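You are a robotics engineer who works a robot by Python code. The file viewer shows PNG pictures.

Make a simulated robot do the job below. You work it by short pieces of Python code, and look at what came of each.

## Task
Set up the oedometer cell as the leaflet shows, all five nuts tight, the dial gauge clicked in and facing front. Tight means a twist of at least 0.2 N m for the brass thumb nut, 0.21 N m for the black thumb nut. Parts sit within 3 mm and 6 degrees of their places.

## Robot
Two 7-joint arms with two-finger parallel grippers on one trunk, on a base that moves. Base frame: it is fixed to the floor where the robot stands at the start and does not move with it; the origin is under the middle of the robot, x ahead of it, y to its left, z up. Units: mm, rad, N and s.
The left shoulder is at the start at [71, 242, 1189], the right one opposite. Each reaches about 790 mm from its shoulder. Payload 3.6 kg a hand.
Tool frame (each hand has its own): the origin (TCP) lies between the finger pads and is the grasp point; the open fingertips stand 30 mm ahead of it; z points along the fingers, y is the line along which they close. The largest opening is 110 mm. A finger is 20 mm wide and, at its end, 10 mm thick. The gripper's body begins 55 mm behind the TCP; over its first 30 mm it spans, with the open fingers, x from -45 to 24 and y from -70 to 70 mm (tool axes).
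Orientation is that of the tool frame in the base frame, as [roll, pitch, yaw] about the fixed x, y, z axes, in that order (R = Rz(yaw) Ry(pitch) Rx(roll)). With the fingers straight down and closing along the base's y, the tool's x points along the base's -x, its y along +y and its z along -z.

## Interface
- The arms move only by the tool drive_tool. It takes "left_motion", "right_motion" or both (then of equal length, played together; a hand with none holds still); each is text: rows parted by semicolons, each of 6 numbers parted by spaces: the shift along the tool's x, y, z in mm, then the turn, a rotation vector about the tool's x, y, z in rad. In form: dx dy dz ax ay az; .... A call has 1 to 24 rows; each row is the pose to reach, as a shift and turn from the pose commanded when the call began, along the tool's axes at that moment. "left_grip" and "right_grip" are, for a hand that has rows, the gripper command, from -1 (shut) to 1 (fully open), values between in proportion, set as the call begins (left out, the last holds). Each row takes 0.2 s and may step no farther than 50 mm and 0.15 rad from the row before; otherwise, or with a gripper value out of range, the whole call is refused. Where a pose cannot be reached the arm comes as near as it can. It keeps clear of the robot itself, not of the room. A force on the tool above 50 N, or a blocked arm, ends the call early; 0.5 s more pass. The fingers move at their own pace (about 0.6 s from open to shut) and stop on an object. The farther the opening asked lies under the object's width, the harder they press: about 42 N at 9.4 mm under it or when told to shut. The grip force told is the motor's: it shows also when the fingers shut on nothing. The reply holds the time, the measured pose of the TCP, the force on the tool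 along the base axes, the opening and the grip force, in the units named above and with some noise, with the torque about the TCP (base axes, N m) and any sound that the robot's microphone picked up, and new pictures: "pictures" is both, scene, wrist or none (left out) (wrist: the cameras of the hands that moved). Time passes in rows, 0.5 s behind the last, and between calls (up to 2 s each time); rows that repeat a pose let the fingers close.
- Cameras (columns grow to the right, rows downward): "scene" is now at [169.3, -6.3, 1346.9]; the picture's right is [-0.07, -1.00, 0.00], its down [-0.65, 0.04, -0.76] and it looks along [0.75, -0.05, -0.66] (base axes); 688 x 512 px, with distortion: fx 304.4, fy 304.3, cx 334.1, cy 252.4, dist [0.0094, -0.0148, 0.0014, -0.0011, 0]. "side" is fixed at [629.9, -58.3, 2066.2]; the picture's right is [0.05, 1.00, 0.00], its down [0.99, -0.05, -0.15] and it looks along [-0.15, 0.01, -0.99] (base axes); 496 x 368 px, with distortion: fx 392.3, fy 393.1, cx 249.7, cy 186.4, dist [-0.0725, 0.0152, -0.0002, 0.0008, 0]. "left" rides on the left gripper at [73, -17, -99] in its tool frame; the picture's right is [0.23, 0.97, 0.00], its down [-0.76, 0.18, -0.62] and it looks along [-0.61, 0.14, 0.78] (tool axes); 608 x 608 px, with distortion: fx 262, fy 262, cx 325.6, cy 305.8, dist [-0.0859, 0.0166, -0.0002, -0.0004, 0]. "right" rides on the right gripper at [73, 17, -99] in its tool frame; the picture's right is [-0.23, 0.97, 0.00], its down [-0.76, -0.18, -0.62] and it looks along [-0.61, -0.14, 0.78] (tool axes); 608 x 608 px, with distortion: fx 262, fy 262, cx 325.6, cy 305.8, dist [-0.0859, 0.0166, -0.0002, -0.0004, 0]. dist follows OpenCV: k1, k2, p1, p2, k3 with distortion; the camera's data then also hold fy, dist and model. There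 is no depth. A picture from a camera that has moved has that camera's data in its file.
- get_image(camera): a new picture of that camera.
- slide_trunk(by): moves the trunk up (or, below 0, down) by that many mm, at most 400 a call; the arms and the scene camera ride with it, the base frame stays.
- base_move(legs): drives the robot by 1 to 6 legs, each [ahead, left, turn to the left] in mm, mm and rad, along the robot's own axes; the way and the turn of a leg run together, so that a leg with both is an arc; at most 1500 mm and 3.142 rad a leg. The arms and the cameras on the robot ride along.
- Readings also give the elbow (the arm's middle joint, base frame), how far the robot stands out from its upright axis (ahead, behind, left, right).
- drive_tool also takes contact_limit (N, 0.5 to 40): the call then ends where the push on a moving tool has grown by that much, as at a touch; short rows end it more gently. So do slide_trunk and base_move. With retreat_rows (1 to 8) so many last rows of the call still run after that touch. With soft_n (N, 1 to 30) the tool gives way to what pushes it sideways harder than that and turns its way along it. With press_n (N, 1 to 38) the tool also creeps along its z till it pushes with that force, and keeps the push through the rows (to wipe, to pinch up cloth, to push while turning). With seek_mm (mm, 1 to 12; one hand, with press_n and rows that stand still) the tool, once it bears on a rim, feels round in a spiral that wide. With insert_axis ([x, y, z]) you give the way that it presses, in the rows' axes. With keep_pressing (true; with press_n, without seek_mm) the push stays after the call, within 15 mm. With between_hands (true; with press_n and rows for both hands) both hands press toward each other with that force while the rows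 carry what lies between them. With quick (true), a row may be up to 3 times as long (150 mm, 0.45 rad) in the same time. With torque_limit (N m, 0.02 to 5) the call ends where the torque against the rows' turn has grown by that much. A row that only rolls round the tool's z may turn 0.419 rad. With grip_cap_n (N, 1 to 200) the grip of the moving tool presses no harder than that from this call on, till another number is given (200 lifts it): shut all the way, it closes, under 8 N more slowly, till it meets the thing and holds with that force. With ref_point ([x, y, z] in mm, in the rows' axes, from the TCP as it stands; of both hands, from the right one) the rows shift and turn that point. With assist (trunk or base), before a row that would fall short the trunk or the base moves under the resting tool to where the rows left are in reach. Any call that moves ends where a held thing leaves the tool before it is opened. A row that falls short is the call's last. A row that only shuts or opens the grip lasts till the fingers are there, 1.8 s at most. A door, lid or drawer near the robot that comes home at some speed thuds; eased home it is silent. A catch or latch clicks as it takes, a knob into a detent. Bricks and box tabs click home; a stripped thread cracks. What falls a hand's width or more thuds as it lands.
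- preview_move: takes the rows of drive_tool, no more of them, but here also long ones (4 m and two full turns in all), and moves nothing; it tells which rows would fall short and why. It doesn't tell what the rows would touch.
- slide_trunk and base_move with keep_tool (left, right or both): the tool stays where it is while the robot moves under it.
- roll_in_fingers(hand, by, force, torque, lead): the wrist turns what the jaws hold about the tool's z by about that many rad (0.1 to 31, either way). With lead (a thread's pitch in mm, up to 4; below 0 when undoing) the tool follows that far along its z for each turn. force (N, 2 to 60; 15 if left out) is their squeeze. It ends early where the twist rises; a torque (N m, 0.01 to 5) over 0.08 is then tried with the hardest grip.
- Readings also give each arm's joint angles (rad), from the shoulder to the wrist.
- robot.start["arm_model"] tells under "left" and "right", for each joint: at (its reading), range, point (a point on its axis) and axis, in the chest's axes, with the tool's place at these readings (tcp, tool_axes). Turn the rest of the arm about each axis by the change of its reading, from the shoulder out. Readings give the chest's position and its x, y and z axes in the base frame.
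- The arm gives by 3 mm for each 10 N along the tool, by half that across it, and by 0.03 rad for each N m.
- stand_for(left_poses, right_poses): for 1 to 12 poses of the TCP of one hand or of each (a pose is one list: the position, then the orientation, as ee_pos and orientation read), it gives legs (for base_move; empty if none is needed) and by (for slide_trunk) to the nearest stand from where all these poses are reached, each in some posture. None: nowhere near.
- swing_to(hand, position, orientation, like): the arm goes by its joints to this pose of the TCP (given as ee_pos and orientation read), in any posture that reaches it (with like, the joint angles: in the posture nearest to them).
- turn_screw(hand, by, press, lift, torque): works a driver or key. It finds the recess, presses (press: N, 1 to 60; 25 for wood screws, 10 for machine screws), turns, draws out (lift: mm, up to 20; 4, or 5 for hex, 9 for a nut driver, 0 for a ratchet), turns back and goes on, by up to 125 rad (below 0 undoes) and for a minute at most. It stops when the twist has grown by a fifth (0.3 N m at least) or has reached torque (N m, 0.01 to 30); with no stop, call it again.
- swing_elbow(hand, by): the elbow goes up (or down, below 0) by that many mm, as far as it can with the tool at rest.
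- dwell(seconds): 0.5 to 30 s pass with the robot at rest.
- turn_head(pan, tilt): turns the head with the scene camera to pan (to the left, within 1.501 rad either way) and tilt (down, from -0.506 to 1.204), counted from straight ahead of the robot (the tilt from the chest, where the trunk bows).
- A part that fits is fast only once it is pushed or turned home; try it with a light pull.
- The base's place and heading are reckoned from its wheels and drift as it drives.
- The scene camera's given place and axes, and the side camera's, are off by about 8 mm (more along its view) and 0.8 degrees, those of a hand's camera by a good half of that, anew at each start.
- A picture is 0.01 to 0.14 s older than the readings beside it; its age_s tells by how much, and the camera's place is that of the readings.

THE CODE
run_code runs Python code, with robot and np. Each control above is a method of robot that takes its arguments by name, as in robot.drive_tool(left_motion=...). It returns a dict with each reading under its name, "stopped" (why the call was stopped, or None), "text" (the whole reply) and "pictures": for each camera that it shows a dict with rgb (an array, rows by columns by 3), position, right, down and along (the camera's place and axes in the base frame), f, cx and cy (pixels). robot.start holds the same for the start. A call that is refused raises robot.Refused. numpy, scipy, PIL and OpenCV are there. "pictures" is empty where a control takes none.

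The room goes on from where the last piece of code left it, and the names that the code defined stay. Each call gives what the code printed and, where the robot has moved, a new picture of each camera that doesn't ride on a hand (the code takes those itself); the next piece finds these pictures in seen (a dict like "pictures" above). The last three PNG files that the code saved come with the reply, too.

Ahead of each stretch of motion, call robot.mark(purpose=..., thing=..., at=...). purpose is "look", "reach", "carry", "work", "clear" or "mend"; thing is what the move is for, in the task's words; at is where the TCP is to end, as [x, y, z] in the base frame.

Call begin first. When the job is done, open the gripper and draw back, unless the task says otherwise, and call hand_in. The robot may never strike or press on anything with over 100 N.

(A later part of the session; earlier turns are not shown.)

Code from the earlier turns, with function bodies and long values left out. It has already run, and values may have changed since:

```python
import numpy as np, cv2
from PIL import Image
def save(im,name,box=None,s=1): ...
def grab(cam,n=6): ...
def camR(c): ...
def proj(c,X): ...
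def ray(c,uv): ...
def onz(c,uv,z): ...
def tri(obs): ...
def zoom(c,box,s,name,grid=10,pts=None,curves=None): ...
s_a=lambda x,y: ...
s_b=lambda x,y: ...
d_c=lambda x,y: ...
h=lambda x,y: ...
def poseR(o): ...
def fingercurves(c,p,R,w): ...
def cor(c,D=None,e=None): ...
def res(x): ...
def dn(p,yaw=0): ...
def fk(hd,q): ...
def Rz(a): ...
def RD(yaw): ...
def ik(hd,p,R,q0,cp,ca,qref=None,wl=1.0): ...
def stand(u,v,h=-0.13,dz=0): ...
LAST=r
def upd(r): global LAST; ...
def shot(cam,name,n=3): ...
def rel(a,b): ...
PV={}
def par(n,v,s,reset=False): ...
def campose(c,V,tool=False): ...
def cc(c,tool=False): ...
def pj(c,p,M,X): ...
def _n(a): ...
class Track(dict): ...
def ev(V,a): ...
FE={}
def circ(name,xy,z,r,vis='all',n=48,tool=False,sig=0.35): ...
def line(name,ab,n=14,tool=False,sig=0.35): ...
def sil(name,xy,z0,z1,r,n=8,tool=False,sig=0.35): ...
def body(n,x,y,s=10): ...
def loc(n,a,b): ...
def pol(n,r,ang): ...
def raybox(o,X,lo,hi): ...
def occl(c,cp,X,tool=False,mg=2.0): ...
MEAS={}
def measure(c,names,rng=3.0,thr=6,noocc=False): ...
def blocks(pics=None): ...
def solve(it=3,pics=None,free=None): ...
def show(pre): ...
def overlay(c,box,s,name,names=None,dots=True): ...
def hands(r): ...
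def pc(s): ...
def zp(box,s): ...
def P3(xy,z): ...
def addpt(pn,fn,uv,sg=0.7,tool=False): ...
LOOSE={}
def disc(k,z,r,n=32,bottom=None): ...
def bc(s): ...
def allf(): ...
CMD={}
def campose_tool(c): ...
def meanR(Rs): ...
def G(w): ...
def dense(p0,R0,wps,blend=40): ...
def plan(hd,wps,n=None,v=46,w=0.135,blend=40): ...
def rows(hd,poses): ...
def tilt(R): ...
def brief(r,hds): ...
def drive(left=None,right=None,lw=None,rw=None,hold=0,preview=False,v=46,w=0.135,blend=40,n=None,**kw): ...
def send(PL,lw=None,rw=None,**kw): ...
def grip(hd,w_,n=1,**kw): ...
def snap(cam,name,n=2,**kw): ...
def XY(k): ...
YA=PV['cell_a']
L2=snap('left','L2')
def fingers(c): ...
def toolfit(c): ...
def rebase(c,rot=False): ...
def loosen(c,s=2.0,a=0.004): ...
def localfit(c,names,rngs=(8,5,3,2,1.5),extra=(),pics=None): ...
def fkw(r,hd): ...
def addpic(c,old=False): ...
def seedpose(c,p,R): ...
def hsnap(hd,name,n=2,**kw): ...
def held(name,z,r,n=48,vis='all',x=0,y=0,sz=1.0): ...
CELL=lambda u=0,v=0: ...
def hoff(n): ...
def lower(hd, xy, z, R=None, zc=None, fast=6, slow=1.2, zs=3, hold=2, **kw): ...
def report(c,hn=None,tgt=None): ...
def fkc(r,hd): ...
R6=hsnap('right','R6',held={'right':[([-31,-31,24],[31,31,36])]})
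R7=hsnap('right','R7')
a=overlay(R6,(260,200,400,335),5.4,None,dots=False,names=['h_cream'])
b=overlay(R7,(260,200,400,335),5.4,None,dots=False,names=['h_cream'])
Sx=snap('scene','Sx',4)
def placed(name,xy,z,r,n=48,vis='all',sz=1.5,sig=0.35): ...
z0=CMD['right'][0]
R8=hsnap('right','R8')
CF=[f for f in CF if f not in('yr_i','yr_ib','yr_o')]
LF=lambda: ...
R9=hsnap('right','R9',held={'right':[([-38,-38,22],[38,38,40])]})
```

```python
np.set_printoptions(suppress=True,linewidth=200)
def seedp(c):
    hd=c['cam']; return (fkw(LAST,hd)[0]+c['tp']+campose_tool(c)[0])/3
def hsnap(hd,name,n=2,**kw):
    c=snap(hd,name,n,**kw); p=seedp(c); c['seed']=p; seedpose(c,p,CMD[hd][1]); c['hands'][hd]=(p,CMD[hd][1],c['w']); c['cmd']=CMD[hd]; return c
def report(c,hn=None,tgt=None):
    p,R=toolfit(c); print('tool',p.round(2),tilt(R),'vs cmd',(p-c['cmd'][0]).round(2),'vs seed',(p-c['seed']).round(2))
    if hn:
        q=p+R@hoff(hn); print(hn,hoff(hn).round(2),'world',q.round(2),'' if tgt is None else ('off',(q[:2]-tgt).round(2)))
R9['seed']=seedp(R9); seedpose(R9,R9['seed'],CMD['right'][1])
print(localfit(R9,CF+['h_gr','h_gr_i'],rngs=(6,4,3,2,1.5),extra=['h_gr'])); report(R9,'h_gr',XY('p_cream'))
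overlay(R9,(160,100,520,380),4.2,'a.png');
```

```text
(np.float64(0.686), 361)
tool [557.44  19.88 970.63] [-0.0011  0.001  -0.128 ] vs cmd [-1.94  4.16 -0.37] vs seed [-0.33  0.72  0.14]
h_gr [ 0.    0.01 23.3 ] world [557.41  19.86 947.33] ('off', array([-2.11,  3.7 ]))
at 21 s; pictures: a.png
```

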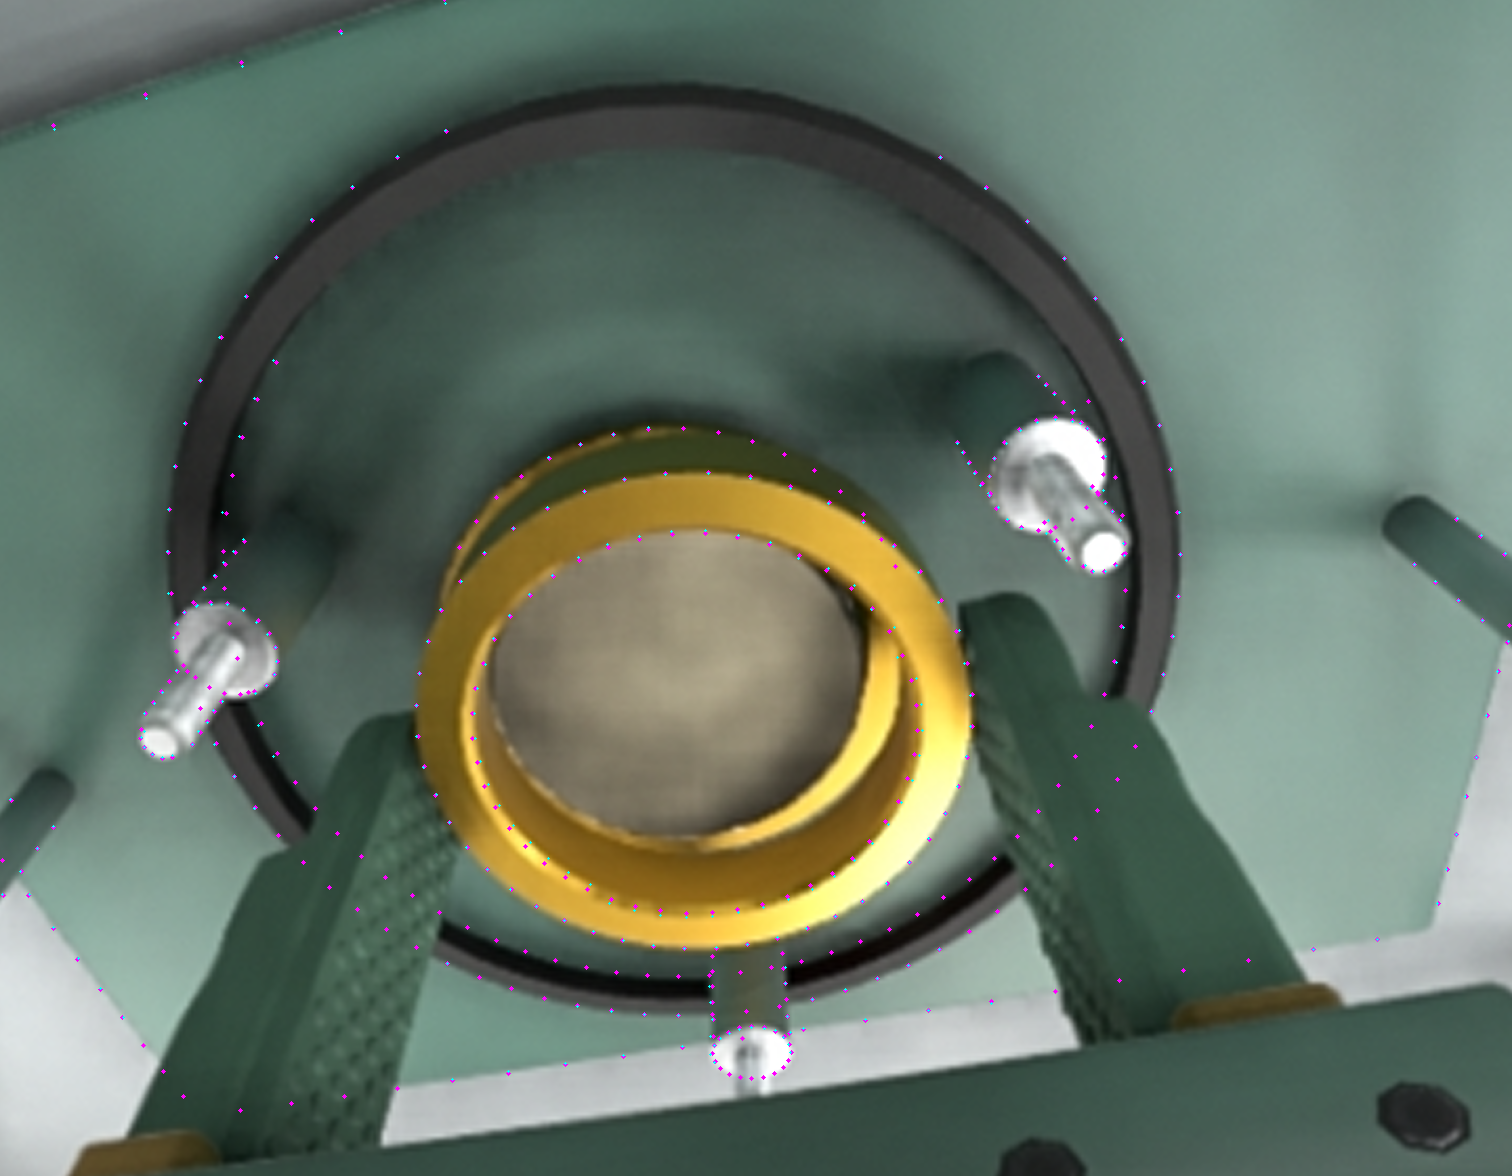

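```python
rebase(R9)
def tgt(hd,hn,xy): return np.array(xy)-(CMD[hd][1]@hoff(hn))[:2]
drive(right=[([*tgt('right','h_gr',XY('p_cream')),966],YA)],n=2)
R10=hsnap('right','R10',held={'right':[([-38,-38,22],[38,38,40])]})
print(localfit(R10,[f for f in CF if f!='yr_ot'],rngs=(6,4,3,2,1.5))); report(R10,'h_gr',XY('p_cream'))
overlay(R10,(160,100,520,380),4.2,'a.png');
```

```text
right fit [557.44  19.88 970.63] [-0.0011  0.001  -0.128 ] minus cmd [-1.94  4.16 -0.37] [-0.001   0.0012  0.0001]
right: t=21.9 p=[560.3, 14.4, 967.7] cmd=[559.5  16.2 966. ] rpy=[ 0.0016  0.001  -0.1266] F=[-0.5, -0.6, -1.9] T=[0.01, 0.02, -0.01] w=71.5 gf=16.0 q=[1.707, 0.075, -1.667, 1.614, -2.133, 1.778, -2.164]
  >> None ["right joints allow a turn about the tool's z of: [5.585, -0.873]"]
(np.float64(0.595), 251)
tool [560.05  15.08 967.13] [-0.0011  0.0015 -0.1278] vs cmd [ 0.52 -1.08  1.13] vs seed [-0.09  1.16 -0.51]
h_gr [ 0.    0.01 23.3 ] world [560.01  15.07 943.83] ('off', array([ 0.48, -1.1 ]))
at 22 s; pictures: scene, side, a.png
```

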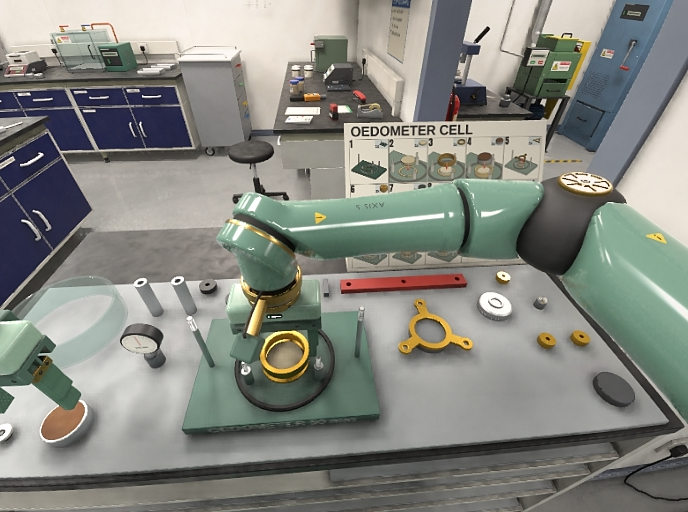

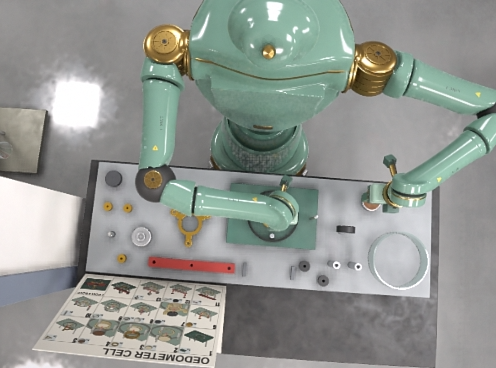

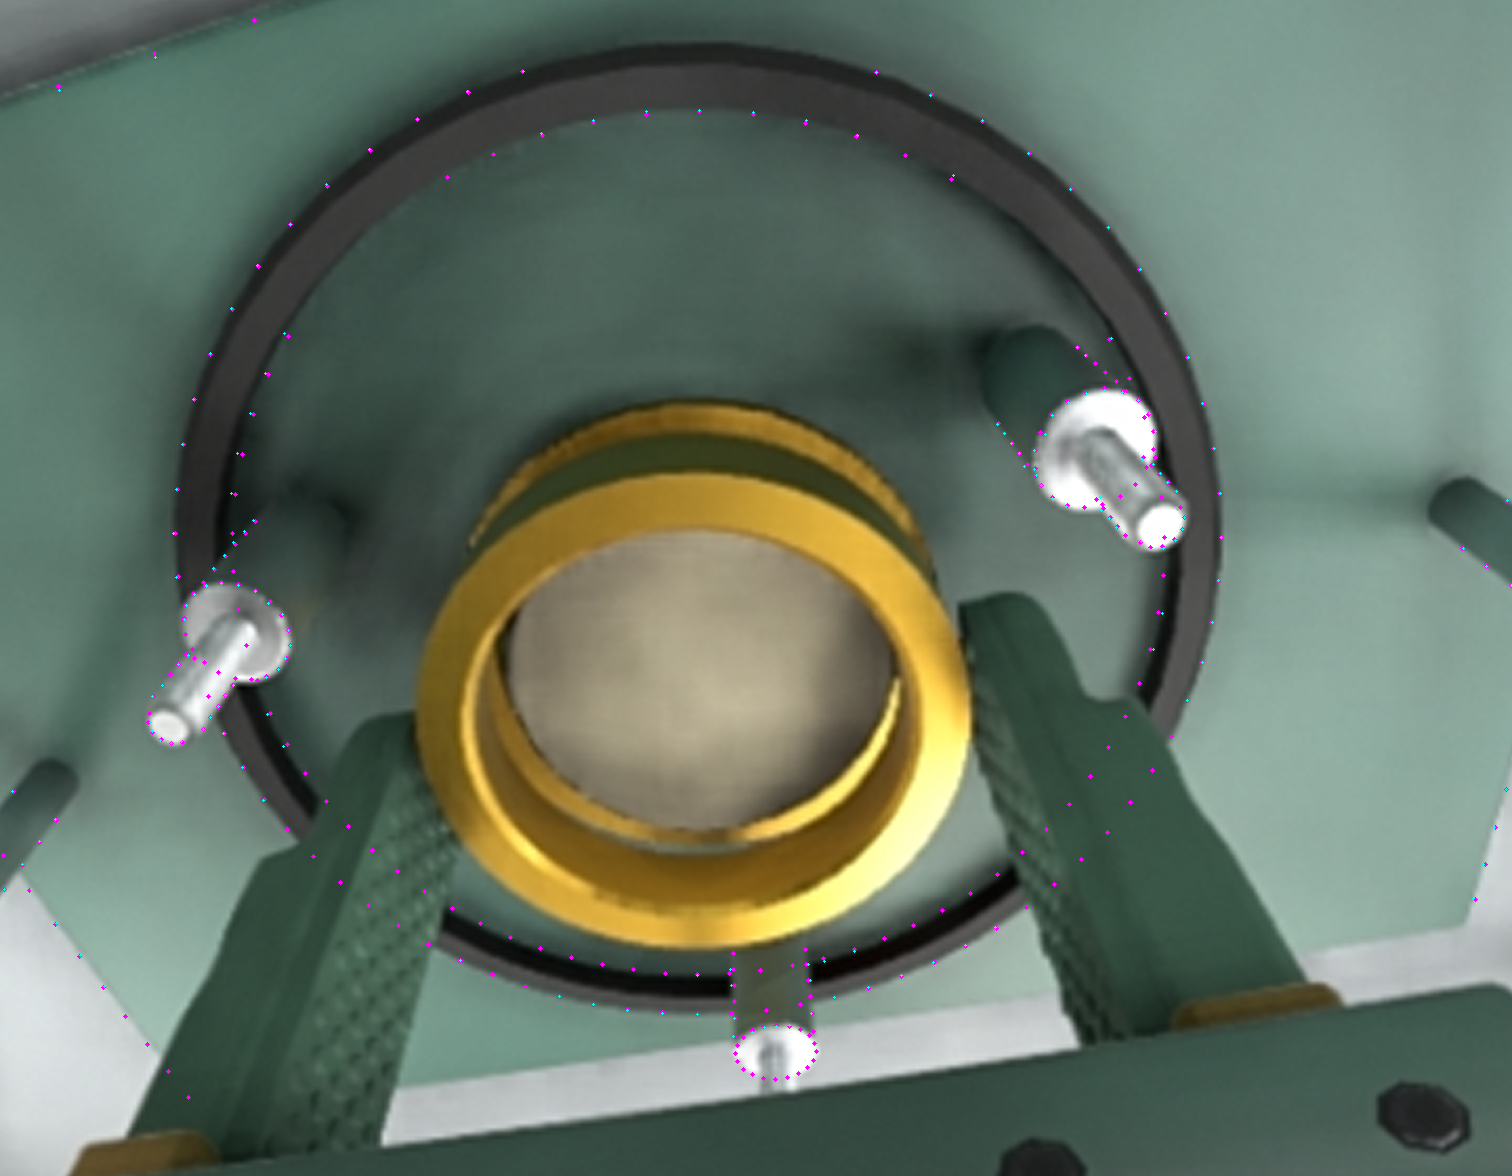

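```python
def rebase(c,k=1.0):
    p,R=toolfit(c); hd=c['cam']; p0=CMD[hd][0]; CMD[hd]=(p0+k*(p-p0),CMD[hd][1])
rebase(R10,0.75)
r=lower('right',tgt('right','h_gr',XY('p_cream')),956.2,fast=3,slow=1.2,zs=2.4,contact_limit=8)
R11=hsnap('right','R11',held={'right':[([-38,-38,22],[38,38,40])]})
CF=[f for f in CF if f!='yr_ot']
print(localfit(R11,CF+['h_gr','h_gr_i'],rngs=(6,4,3,2,1.5),extra=['h_gr'])); report(R11,'h_gr',XY('p_cream'))
overlay(R11,(160,100,520,380),4.2,'a.png');
```

```text
right: t=23.4 p=[559.3, 13.7, 958.9] cmd=[559.5  16.2 956.2] rpy=[ 0.0016  0.001  -0.1266] F=[-0.1, 1.7, 3.5] T=[-0.08, -0.01, 0.03] w=71.5 gf=15.7 q=[1.693, 0.073, -1.677, 1.609, -2.14, 1.763, -2.159]
  >> None ['left_mean force: [0.01, -0.36, -0.39]', 'right_mean force: [-0.34, 1.33, 3.87]', "right joints allow a turn about the tool's z of: [5.585, -0.873]"]
(np.float64(0.725), 328)
tool [559.93  15.26 958.48] [-0.0008  0.0022 -0.1274] vs cmd [ 0.4  -0.9   2.28] vs seed [ 0.69  1.17 -0.64]
h_gr [-0.02 -0.05 23.41] world [559.89  15.19 935.06] ('off', array([ 0.36, -0.98]))
at 23 s; pictures: scene, side, a.png
```

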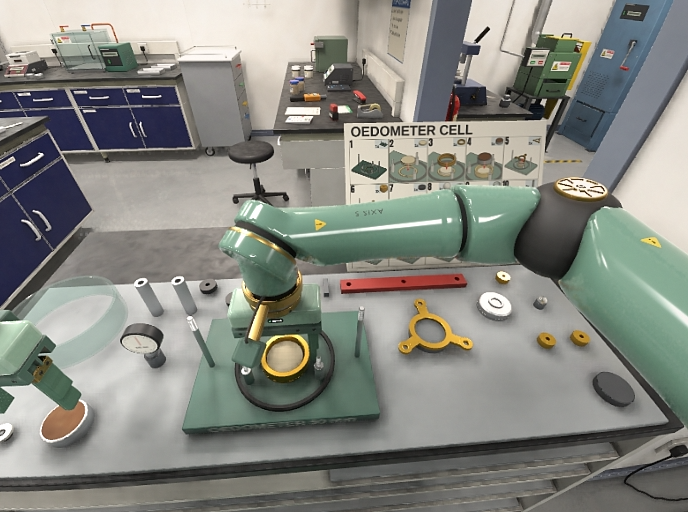

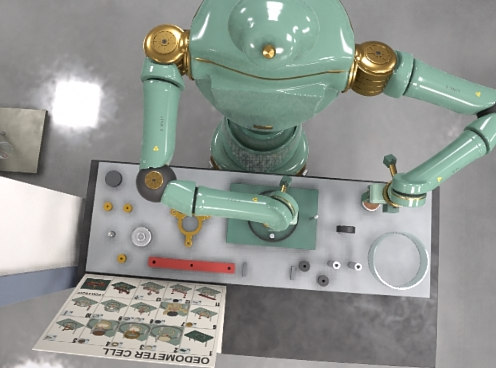

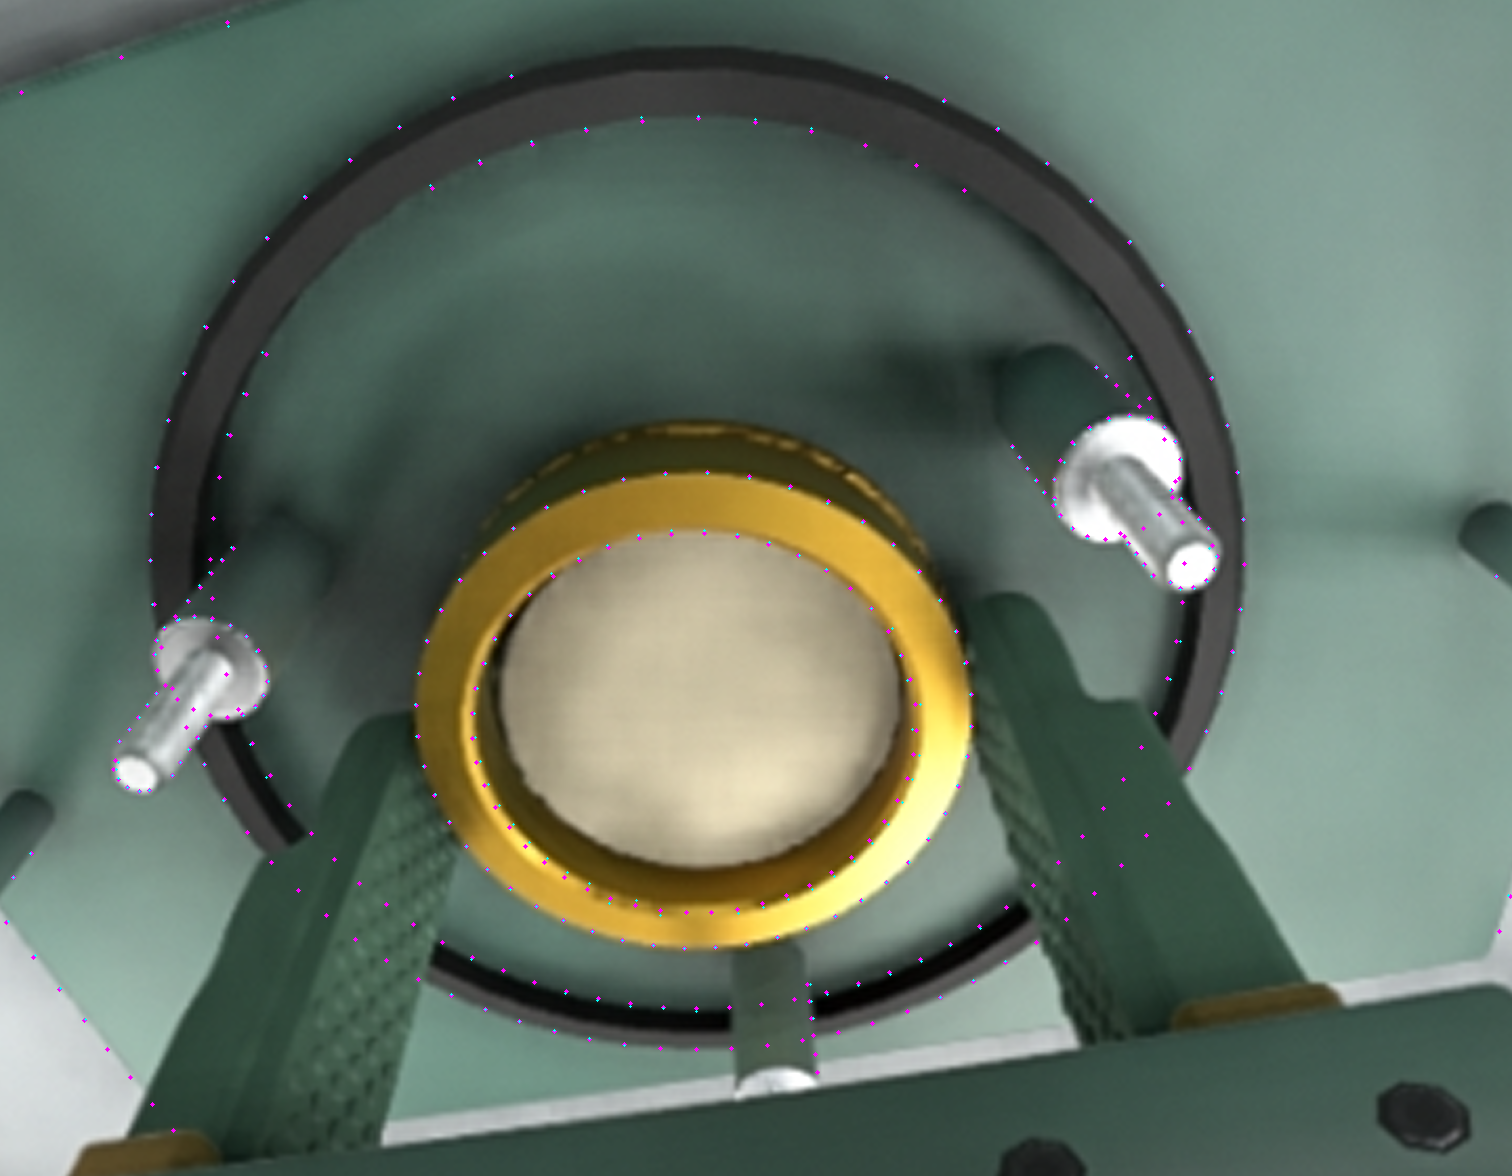

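```python
robot.mark(purpose='clear',thing='brass guide ring',at=[*CELL(),1080])
grip('right',83)
R12=hsnap('right','R12')
placed('p_gr',CELL(),935,'gr_ro'); circ('p_gr_i',lambda V:(V['p_gr_x'],V['p_gr_y']),'p_gr_z','gr_ri')
print(localfit(R12,CF+['p_gr','p_gr_i'],rngs=(5,3,2,1.5),extra=['p_gr'])); show('p_gr'); report(R12)
rebase(R12,0.7)
print(toolfit(L2)[0],CMD['left'][0]); rebase(L2)
robot.mark(purpose='reach',thing='specimen ring',at=[*XY('clay'),940])
z0=CMD['right'][0]
spg=np.array(loc('sp',3,0)(PV))
drive(right=[([*z0[:2],1080],YA),([*spg,1080],YA),([*spg,972],YA)],left=[([*XY('clay'),975],YA),([*XY('clay'),941],YA)],blend=70)
R13=hsnap('right','R13'); L3=hsnap('left','L3')
print(localfit(R13,CF+LF(),rngs=(5,3,2,1.5))); report(R13)
print(localfit(L3,CF+LF(),rngs=(5,3,2,1.5))); report(L3); print(XY('clay'))
overlay(R13,(180,150,480,370),5,'a.png');
overlay(L3,(0,150,608,400),2.5,'b.png');
```

```text
right: t=24.7 p=[559.7, 13.8, 958.9] cmd=[559.5  16.2 956.2] rpy=[-0.0016  0.002  -0.1286] F=[0.9, 0.0, 0.7] T=[0.0, -0.02, 0.01] w=82.5 gf=0.1 q=[1.695, 0.072, -1.677, 1.607, -2.138, 1.763, -2.159]
  >> None ['left_mean force: [0.13, -0.03, 0.11]', 'right_mean force: [0.06, 0.06, -0.04]', "right joints allow a turn about the tool's z of: [5.585, -0.873]"]
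(np.float64(0.759), 336)
p_gr_x=560.36(0.069)  p_gr_y=15.26(0.059)  p_gr_z=935.02(0.13)
tool [560.35  15.33 958.54] [-0.0014  0.0033 -0.1285] vs cmd [ 0.82 -0.83  2.34] vs seed [ 0.64  1.2  -0.81]
[529.98679548 312.14711322 997.57817336] [529.39115152 312.45799633 997.7818706 ]
left: t=27.5 p=[529.7, 309.5, 940.9] cmd=[531.2 310.2 941. ] rpy=[-0.0026  0.     -0.1296] F=[-1.1, 0.3, 0.5] T=[-0.01, -0.03, 0.0] w=72.2 gf=0.1 q=[1.838, 1.384, -1.923, 2.286, 1.932, -1.651, 1.415]
right: t=27.5 p=[572.0, -231.7, 970.4] cmd=[ 571.5 -228.9  972. ] rpy=[-0.0016  0.003  -0.1266] F=[0.6, 0.3, -0.1] T=[0.0, 0.01, 0.02] w=82.5 gf=0.1 q=[1.784, 0.756, -1.749, 1.883, -2.087, 1.723, -2.557]
  >> None ["left joints allow a turn about the tool's z of: [4.363, -1.571]", "right joints allow a turn about the tool's z of: [5.934, -0.524]"]
(np.float64(0.682), 127)
tool [ 572.57 -230.69  970.12] [ 0.0036  0.004  -0.126 ] vs cmd [ 1.04 -1.81 -1.88] vs seed [ 0.34  0.1  -1.01]
(np.float64(0.521), 95)
tool [530.47 309.66 940.39] [-0.003   0.0006 -0.128 ] vs cmd [-0.74 -0.53 -0.61] vs seed [ 0.43  0.68 -0.69]
[531.20815982 310.18623569]
at 28 s; pictures: scene, side, a.png, b.png
```

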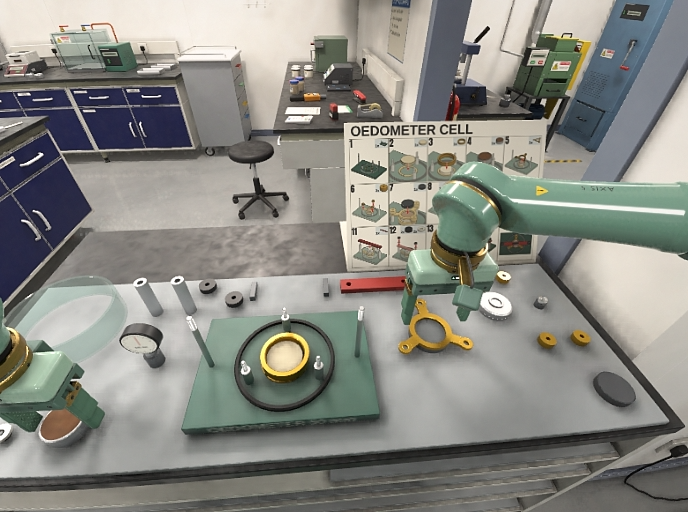

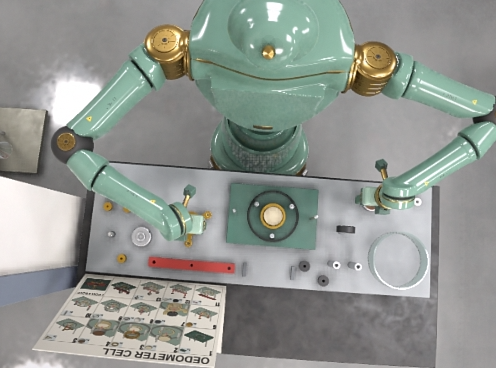

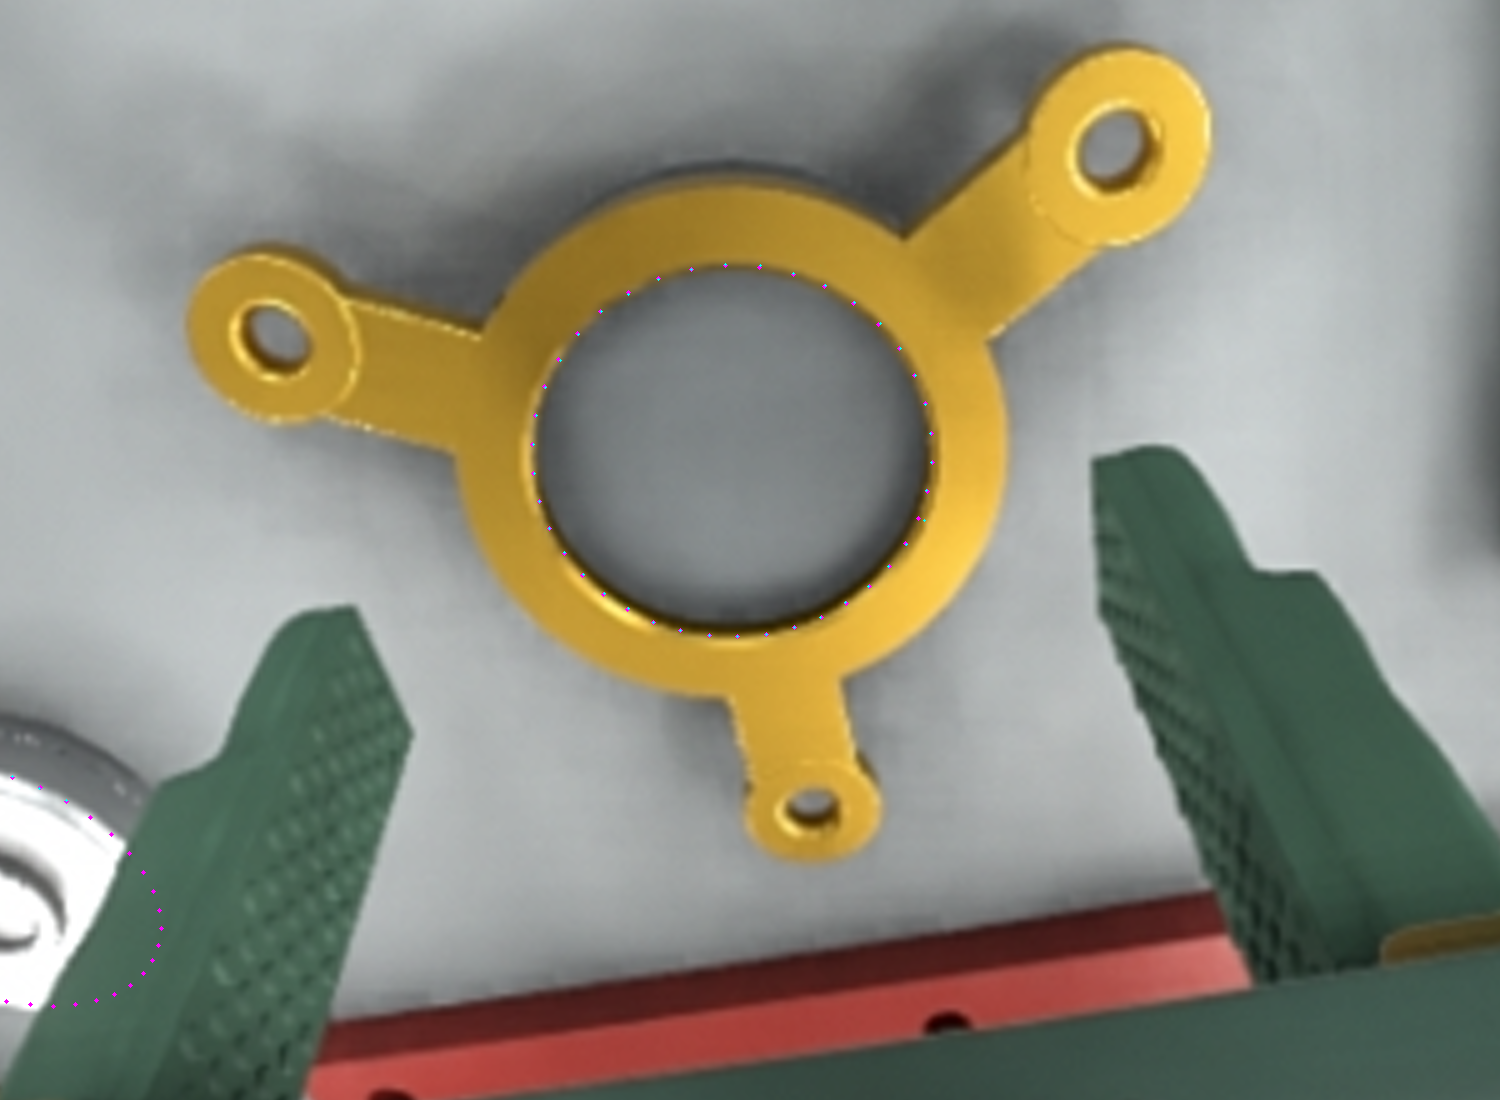

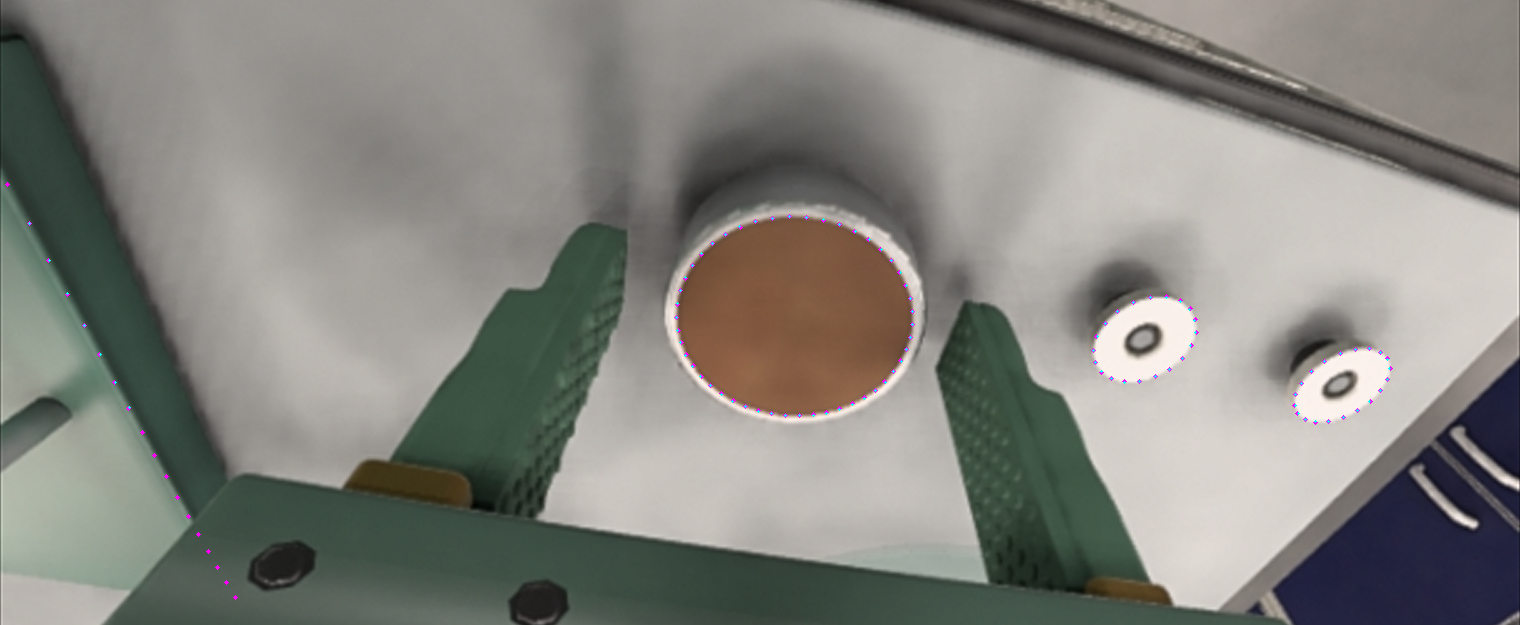

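```python
grip('left',50.5)
LOOSE.pop('clay')
rebase(L3,0.7)
robot.mark(purpose='carry',thing='specimen ring',at=[*XY('p_gr'),969])
z0=CMD['left'][0]
drive(left=[([*z0[:2],1092],YA),([*XY('p_gr'),1092],YA),([*XY('p_gr'),987],YA)],blend=60)
L4=hsnap('left','L4',held={'left':[([-30,-30,21],[30,30,44])]})
held('h_clay',940.4-PV['clay_z'],'clay_ri')
print(localfit(L4,CF+['h_clay'],rngs=(6,4,3,2,1.5),extra=['h_clay'])); report(L4,'h_clay',XY('p_gr'))
overlay(L4,(130,100,490,380),4.2,'a.png');
```

```text
left: t=28.1 p=[530.0, 309.5, 941.3] cmd=[531.2 310.2 941. ] rpy=[-0.0046  0.002  -0.1296] F=[0.0, 0.7, 0.5] T=[0.01, 0.03, 0.0] w=54.9 gf=20.4 q=[1.838, 1.384, -1.923, 2.285, 1.936, -1.651, 1.415]
  >> None ['left_mean force: [0.0, -0.02, -0.06]', 'right_mean force: [0.26, 0.08, -0.25]', "left joints allow a turn about the tool's z of: [4.363, -1.571]"]
left: t=31.8 p=[560.9, 16.4, 990.5] cmd=[560.4  15.3 987. ] rpy=[-0.0026  0.     -0.1296] F=[0.2, -0.2, -1.7] T=[0.01, 0.01, 0.01] w=55.0 gf=20.8 q=[1.897, 0.379, -1.803, 1.892, 2.169, -1.627, 1.977]
  >> None ["left joints allow a turn about the tool's z of: [5.585, -1.745]"]
(np.float64(0.517), 304)
tool [560.19  16.16 990.6 ] [-0.0026  0.0016 -0.1289] vs cmd [-0.17  0.9   3.6 ] vs seed [-0.07 -0.08 -0.15]
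h_clay [-0.23 -0.05 22.21] world [560.37  16.03 968.39] ('off', array([0.01, 0.77]))
at 32 s; pictures: scene, side, a.png
```

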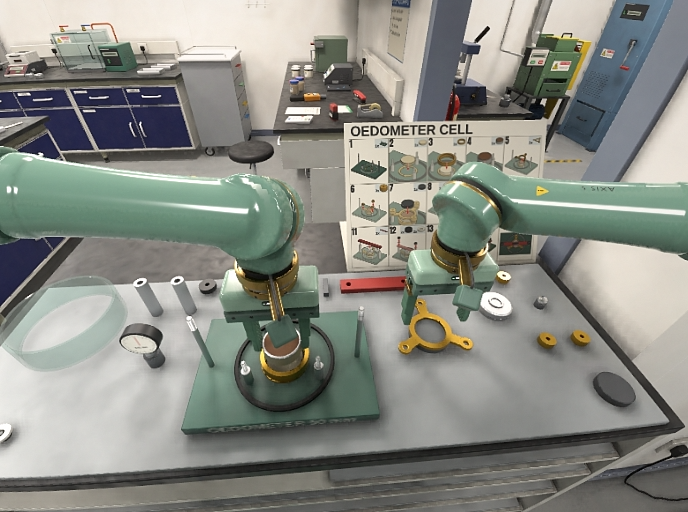

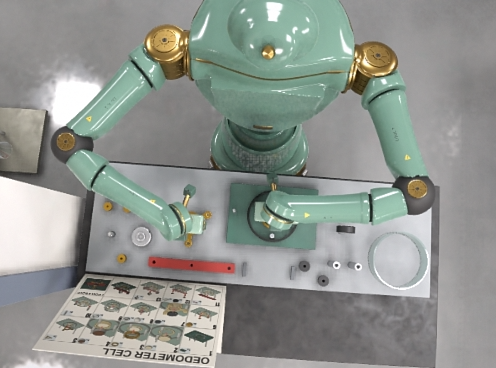

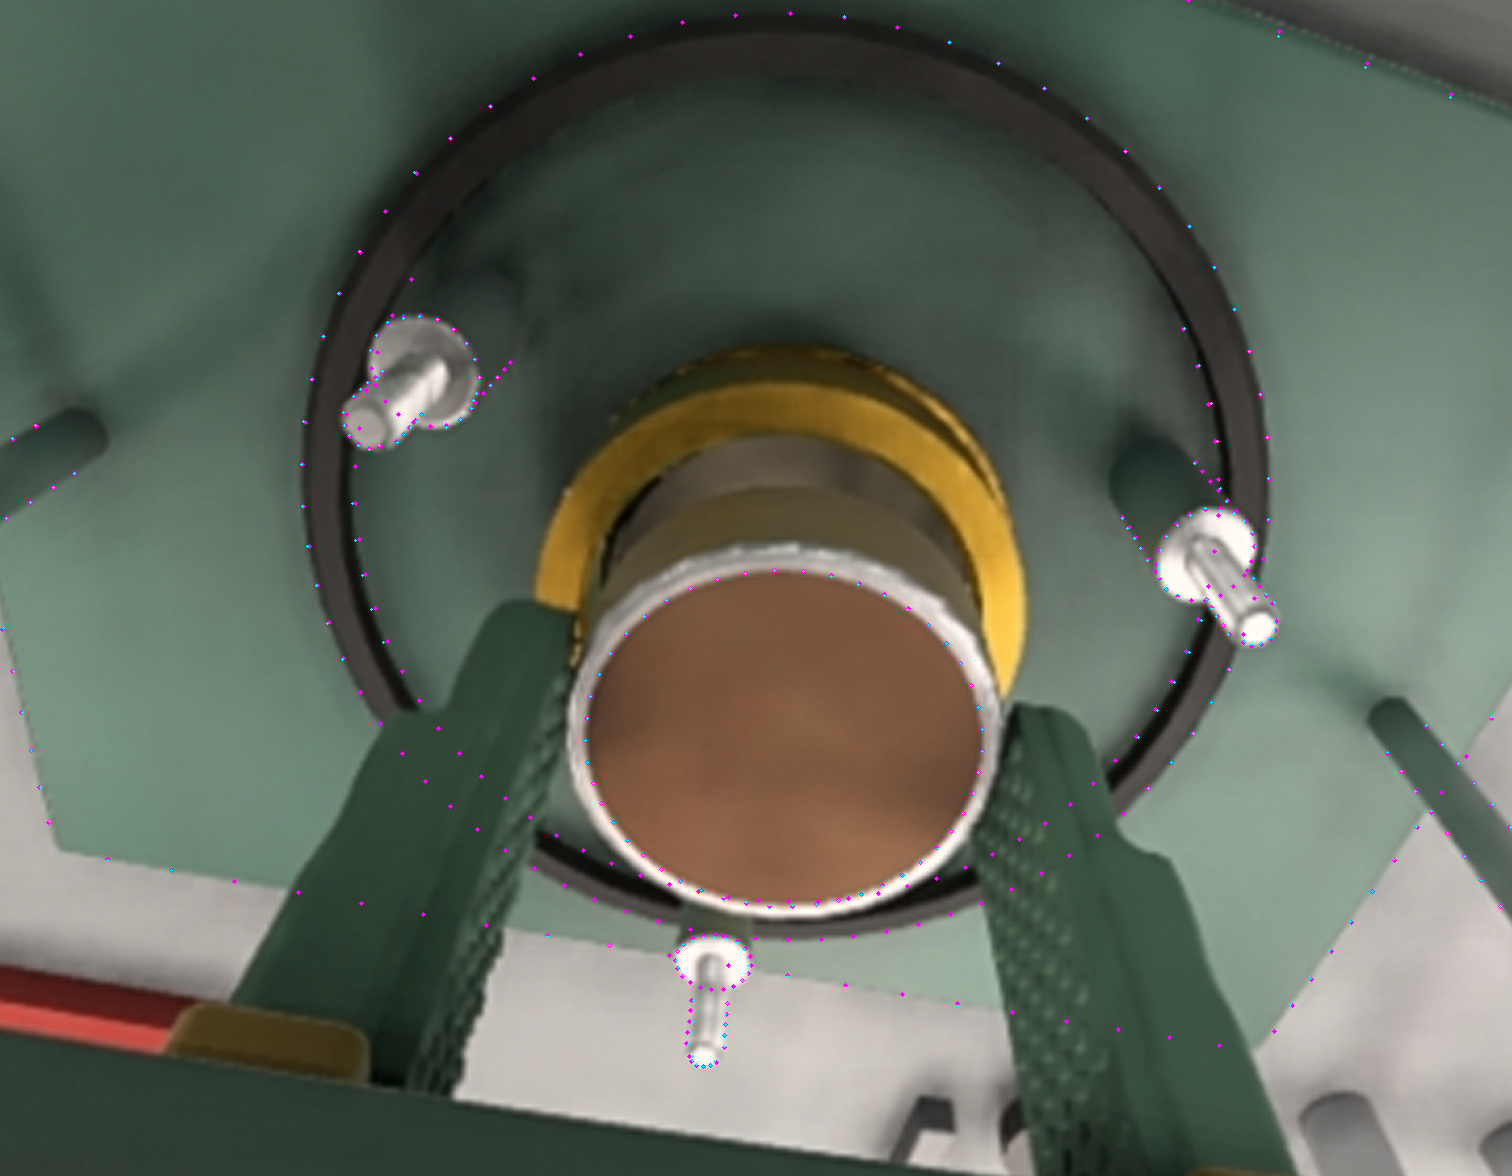

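```python
rebase(L4,0.85)
r=lower('left',tgt('left','h_clay',XY('p_gr')),967.8,fast=4,slow=1.2,zs=2.4,contact_limit=7)
L5=hsnap('left','L5',held={'left':[([-30,-30,21],[30,30,44])]})
print(localfit(L5,CF+['h_clay'],rngs=(6,4,3,2,1.5),extra=['h_clay'])); report(L5,'h_clay',XY('p_gr'))
overlay(L5,(130,100,490,380),4.2,'a.png');
```

```text
left: t=33.6 p=[561.8, 13.3, 971.0] cmd=[561.8  13.3 971. ] rpy=[-0.0026  0.002  -0.1296] F=[-1.1, 0.4, 0.2] T=[0.0, 0.01, 0.0] w=55.0 gf=20.7 q=[1.855, 0.368, -1.82, 1.88, 2.115, -1.6, 1.97]
  >> stopped in row 6 (left hand): the force on the tool changed by as much as was asked; the commanded pose now lies on the row's line, as far along as the tool got ["left joints allow a turn about the tool's z of: [5.585, -1.745]", "stopped in row 6 (left hand): the force on the tool changed by as much as was asked; the commanded pose now lies on the row's line, as far along as the tool got"]
(np.float64(0.568), 308)
tool [560.63  14.4  970.96] [-0.003   0.0036 -0.1295] vs cmd [-1.17  1.1  -0.04] vs seed [-0.43  0.66 -0.15]
h_clay [-0.2  -0.05 22.18] world [560.73  14.27 948.78] ('off', array([ 0.37, -0.98]))
at 34 s; pictures: scene, side, a.png
```

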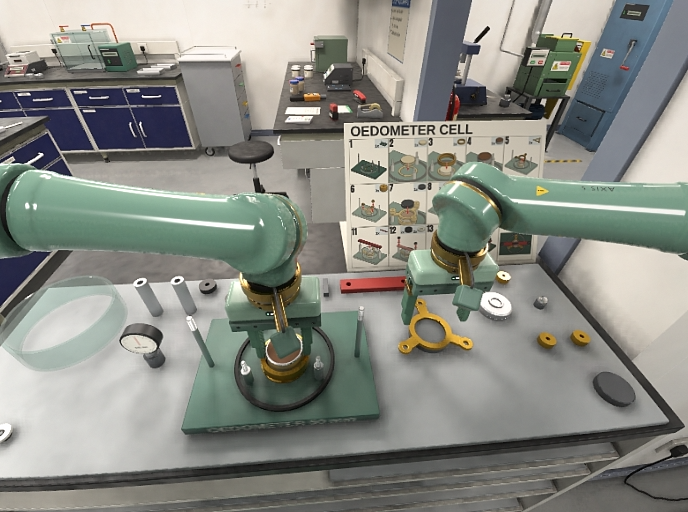

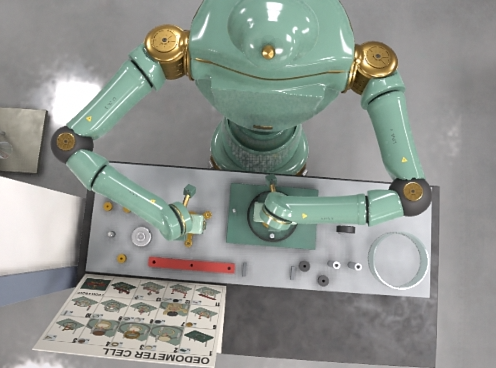

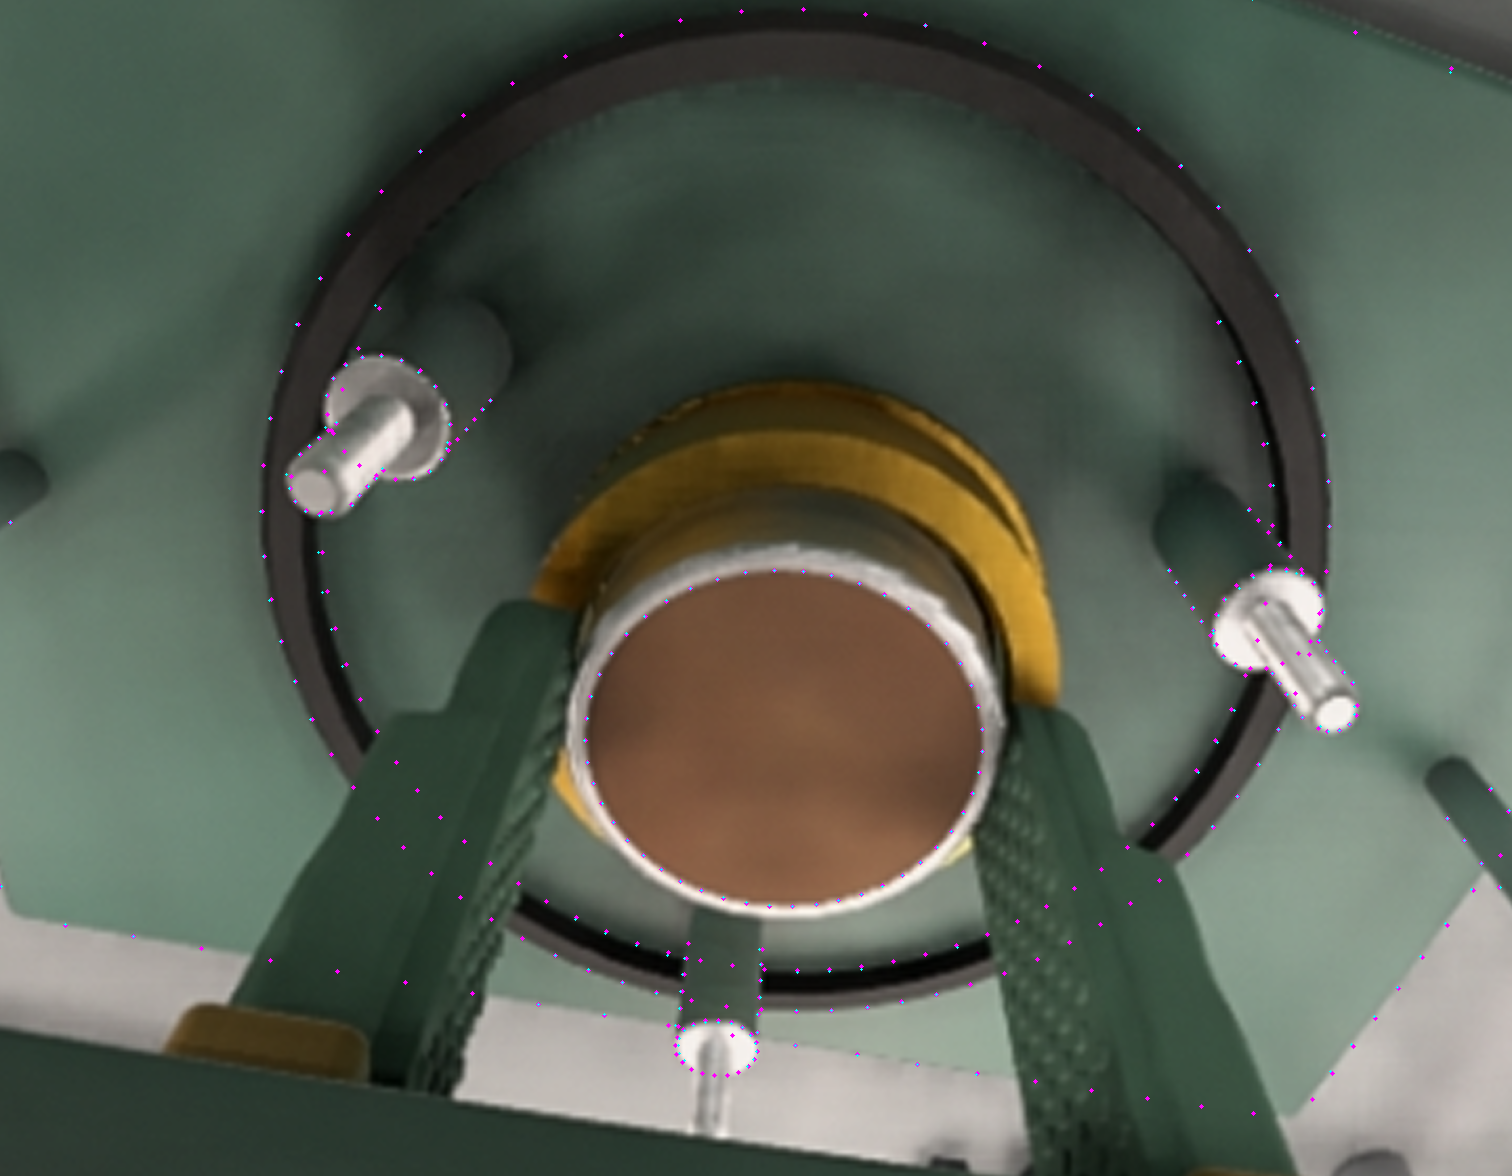

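```python
rebase(L5)
drive(left=[([*tgt('left','h_clay',CELL()),971.0],YA)],n=2)
L6=hsnap('left','L6',held={'left':[([-30,-30,21],[30,30,44])]})
print(localfit(L6,CF+['h_clay'],rngs=(4,3,2,1.5),extra=['h_clay'])); report(L6,'h_clay',CELL())
```

```text
left: t=34.2 p=[561.1, 14.5, 970.5] cmd=[559.2  15.8 971. ] rpy=[-0.0046 -0.     -0.1296] F=[-0.1, -0.3, -0.8] T=[0.01, 0.03, -0.03] w=55.0 gf=20.5 q=[1.857, 0.372, -1.82, 1.885, 2.114, -1.599, 1.972]
  >> None ["left joints allow a turn about the tool's z of: [5.585, -1.745]"]
(np.float64(0.567), 307)
tool [560.54  15.35 971.05] [-0.0032  0.0032 -0.1289] vs cmd [ 1.35 -0.45  0.05] vs seed [ 0.2   0.83 -0.59]
h_clay [-0.2  -0.05 22.2 ] world [560.65  15.21 948.85] ('off', array([ 1.27, -0.51]))
at 34 s; pictures: scene, side
```

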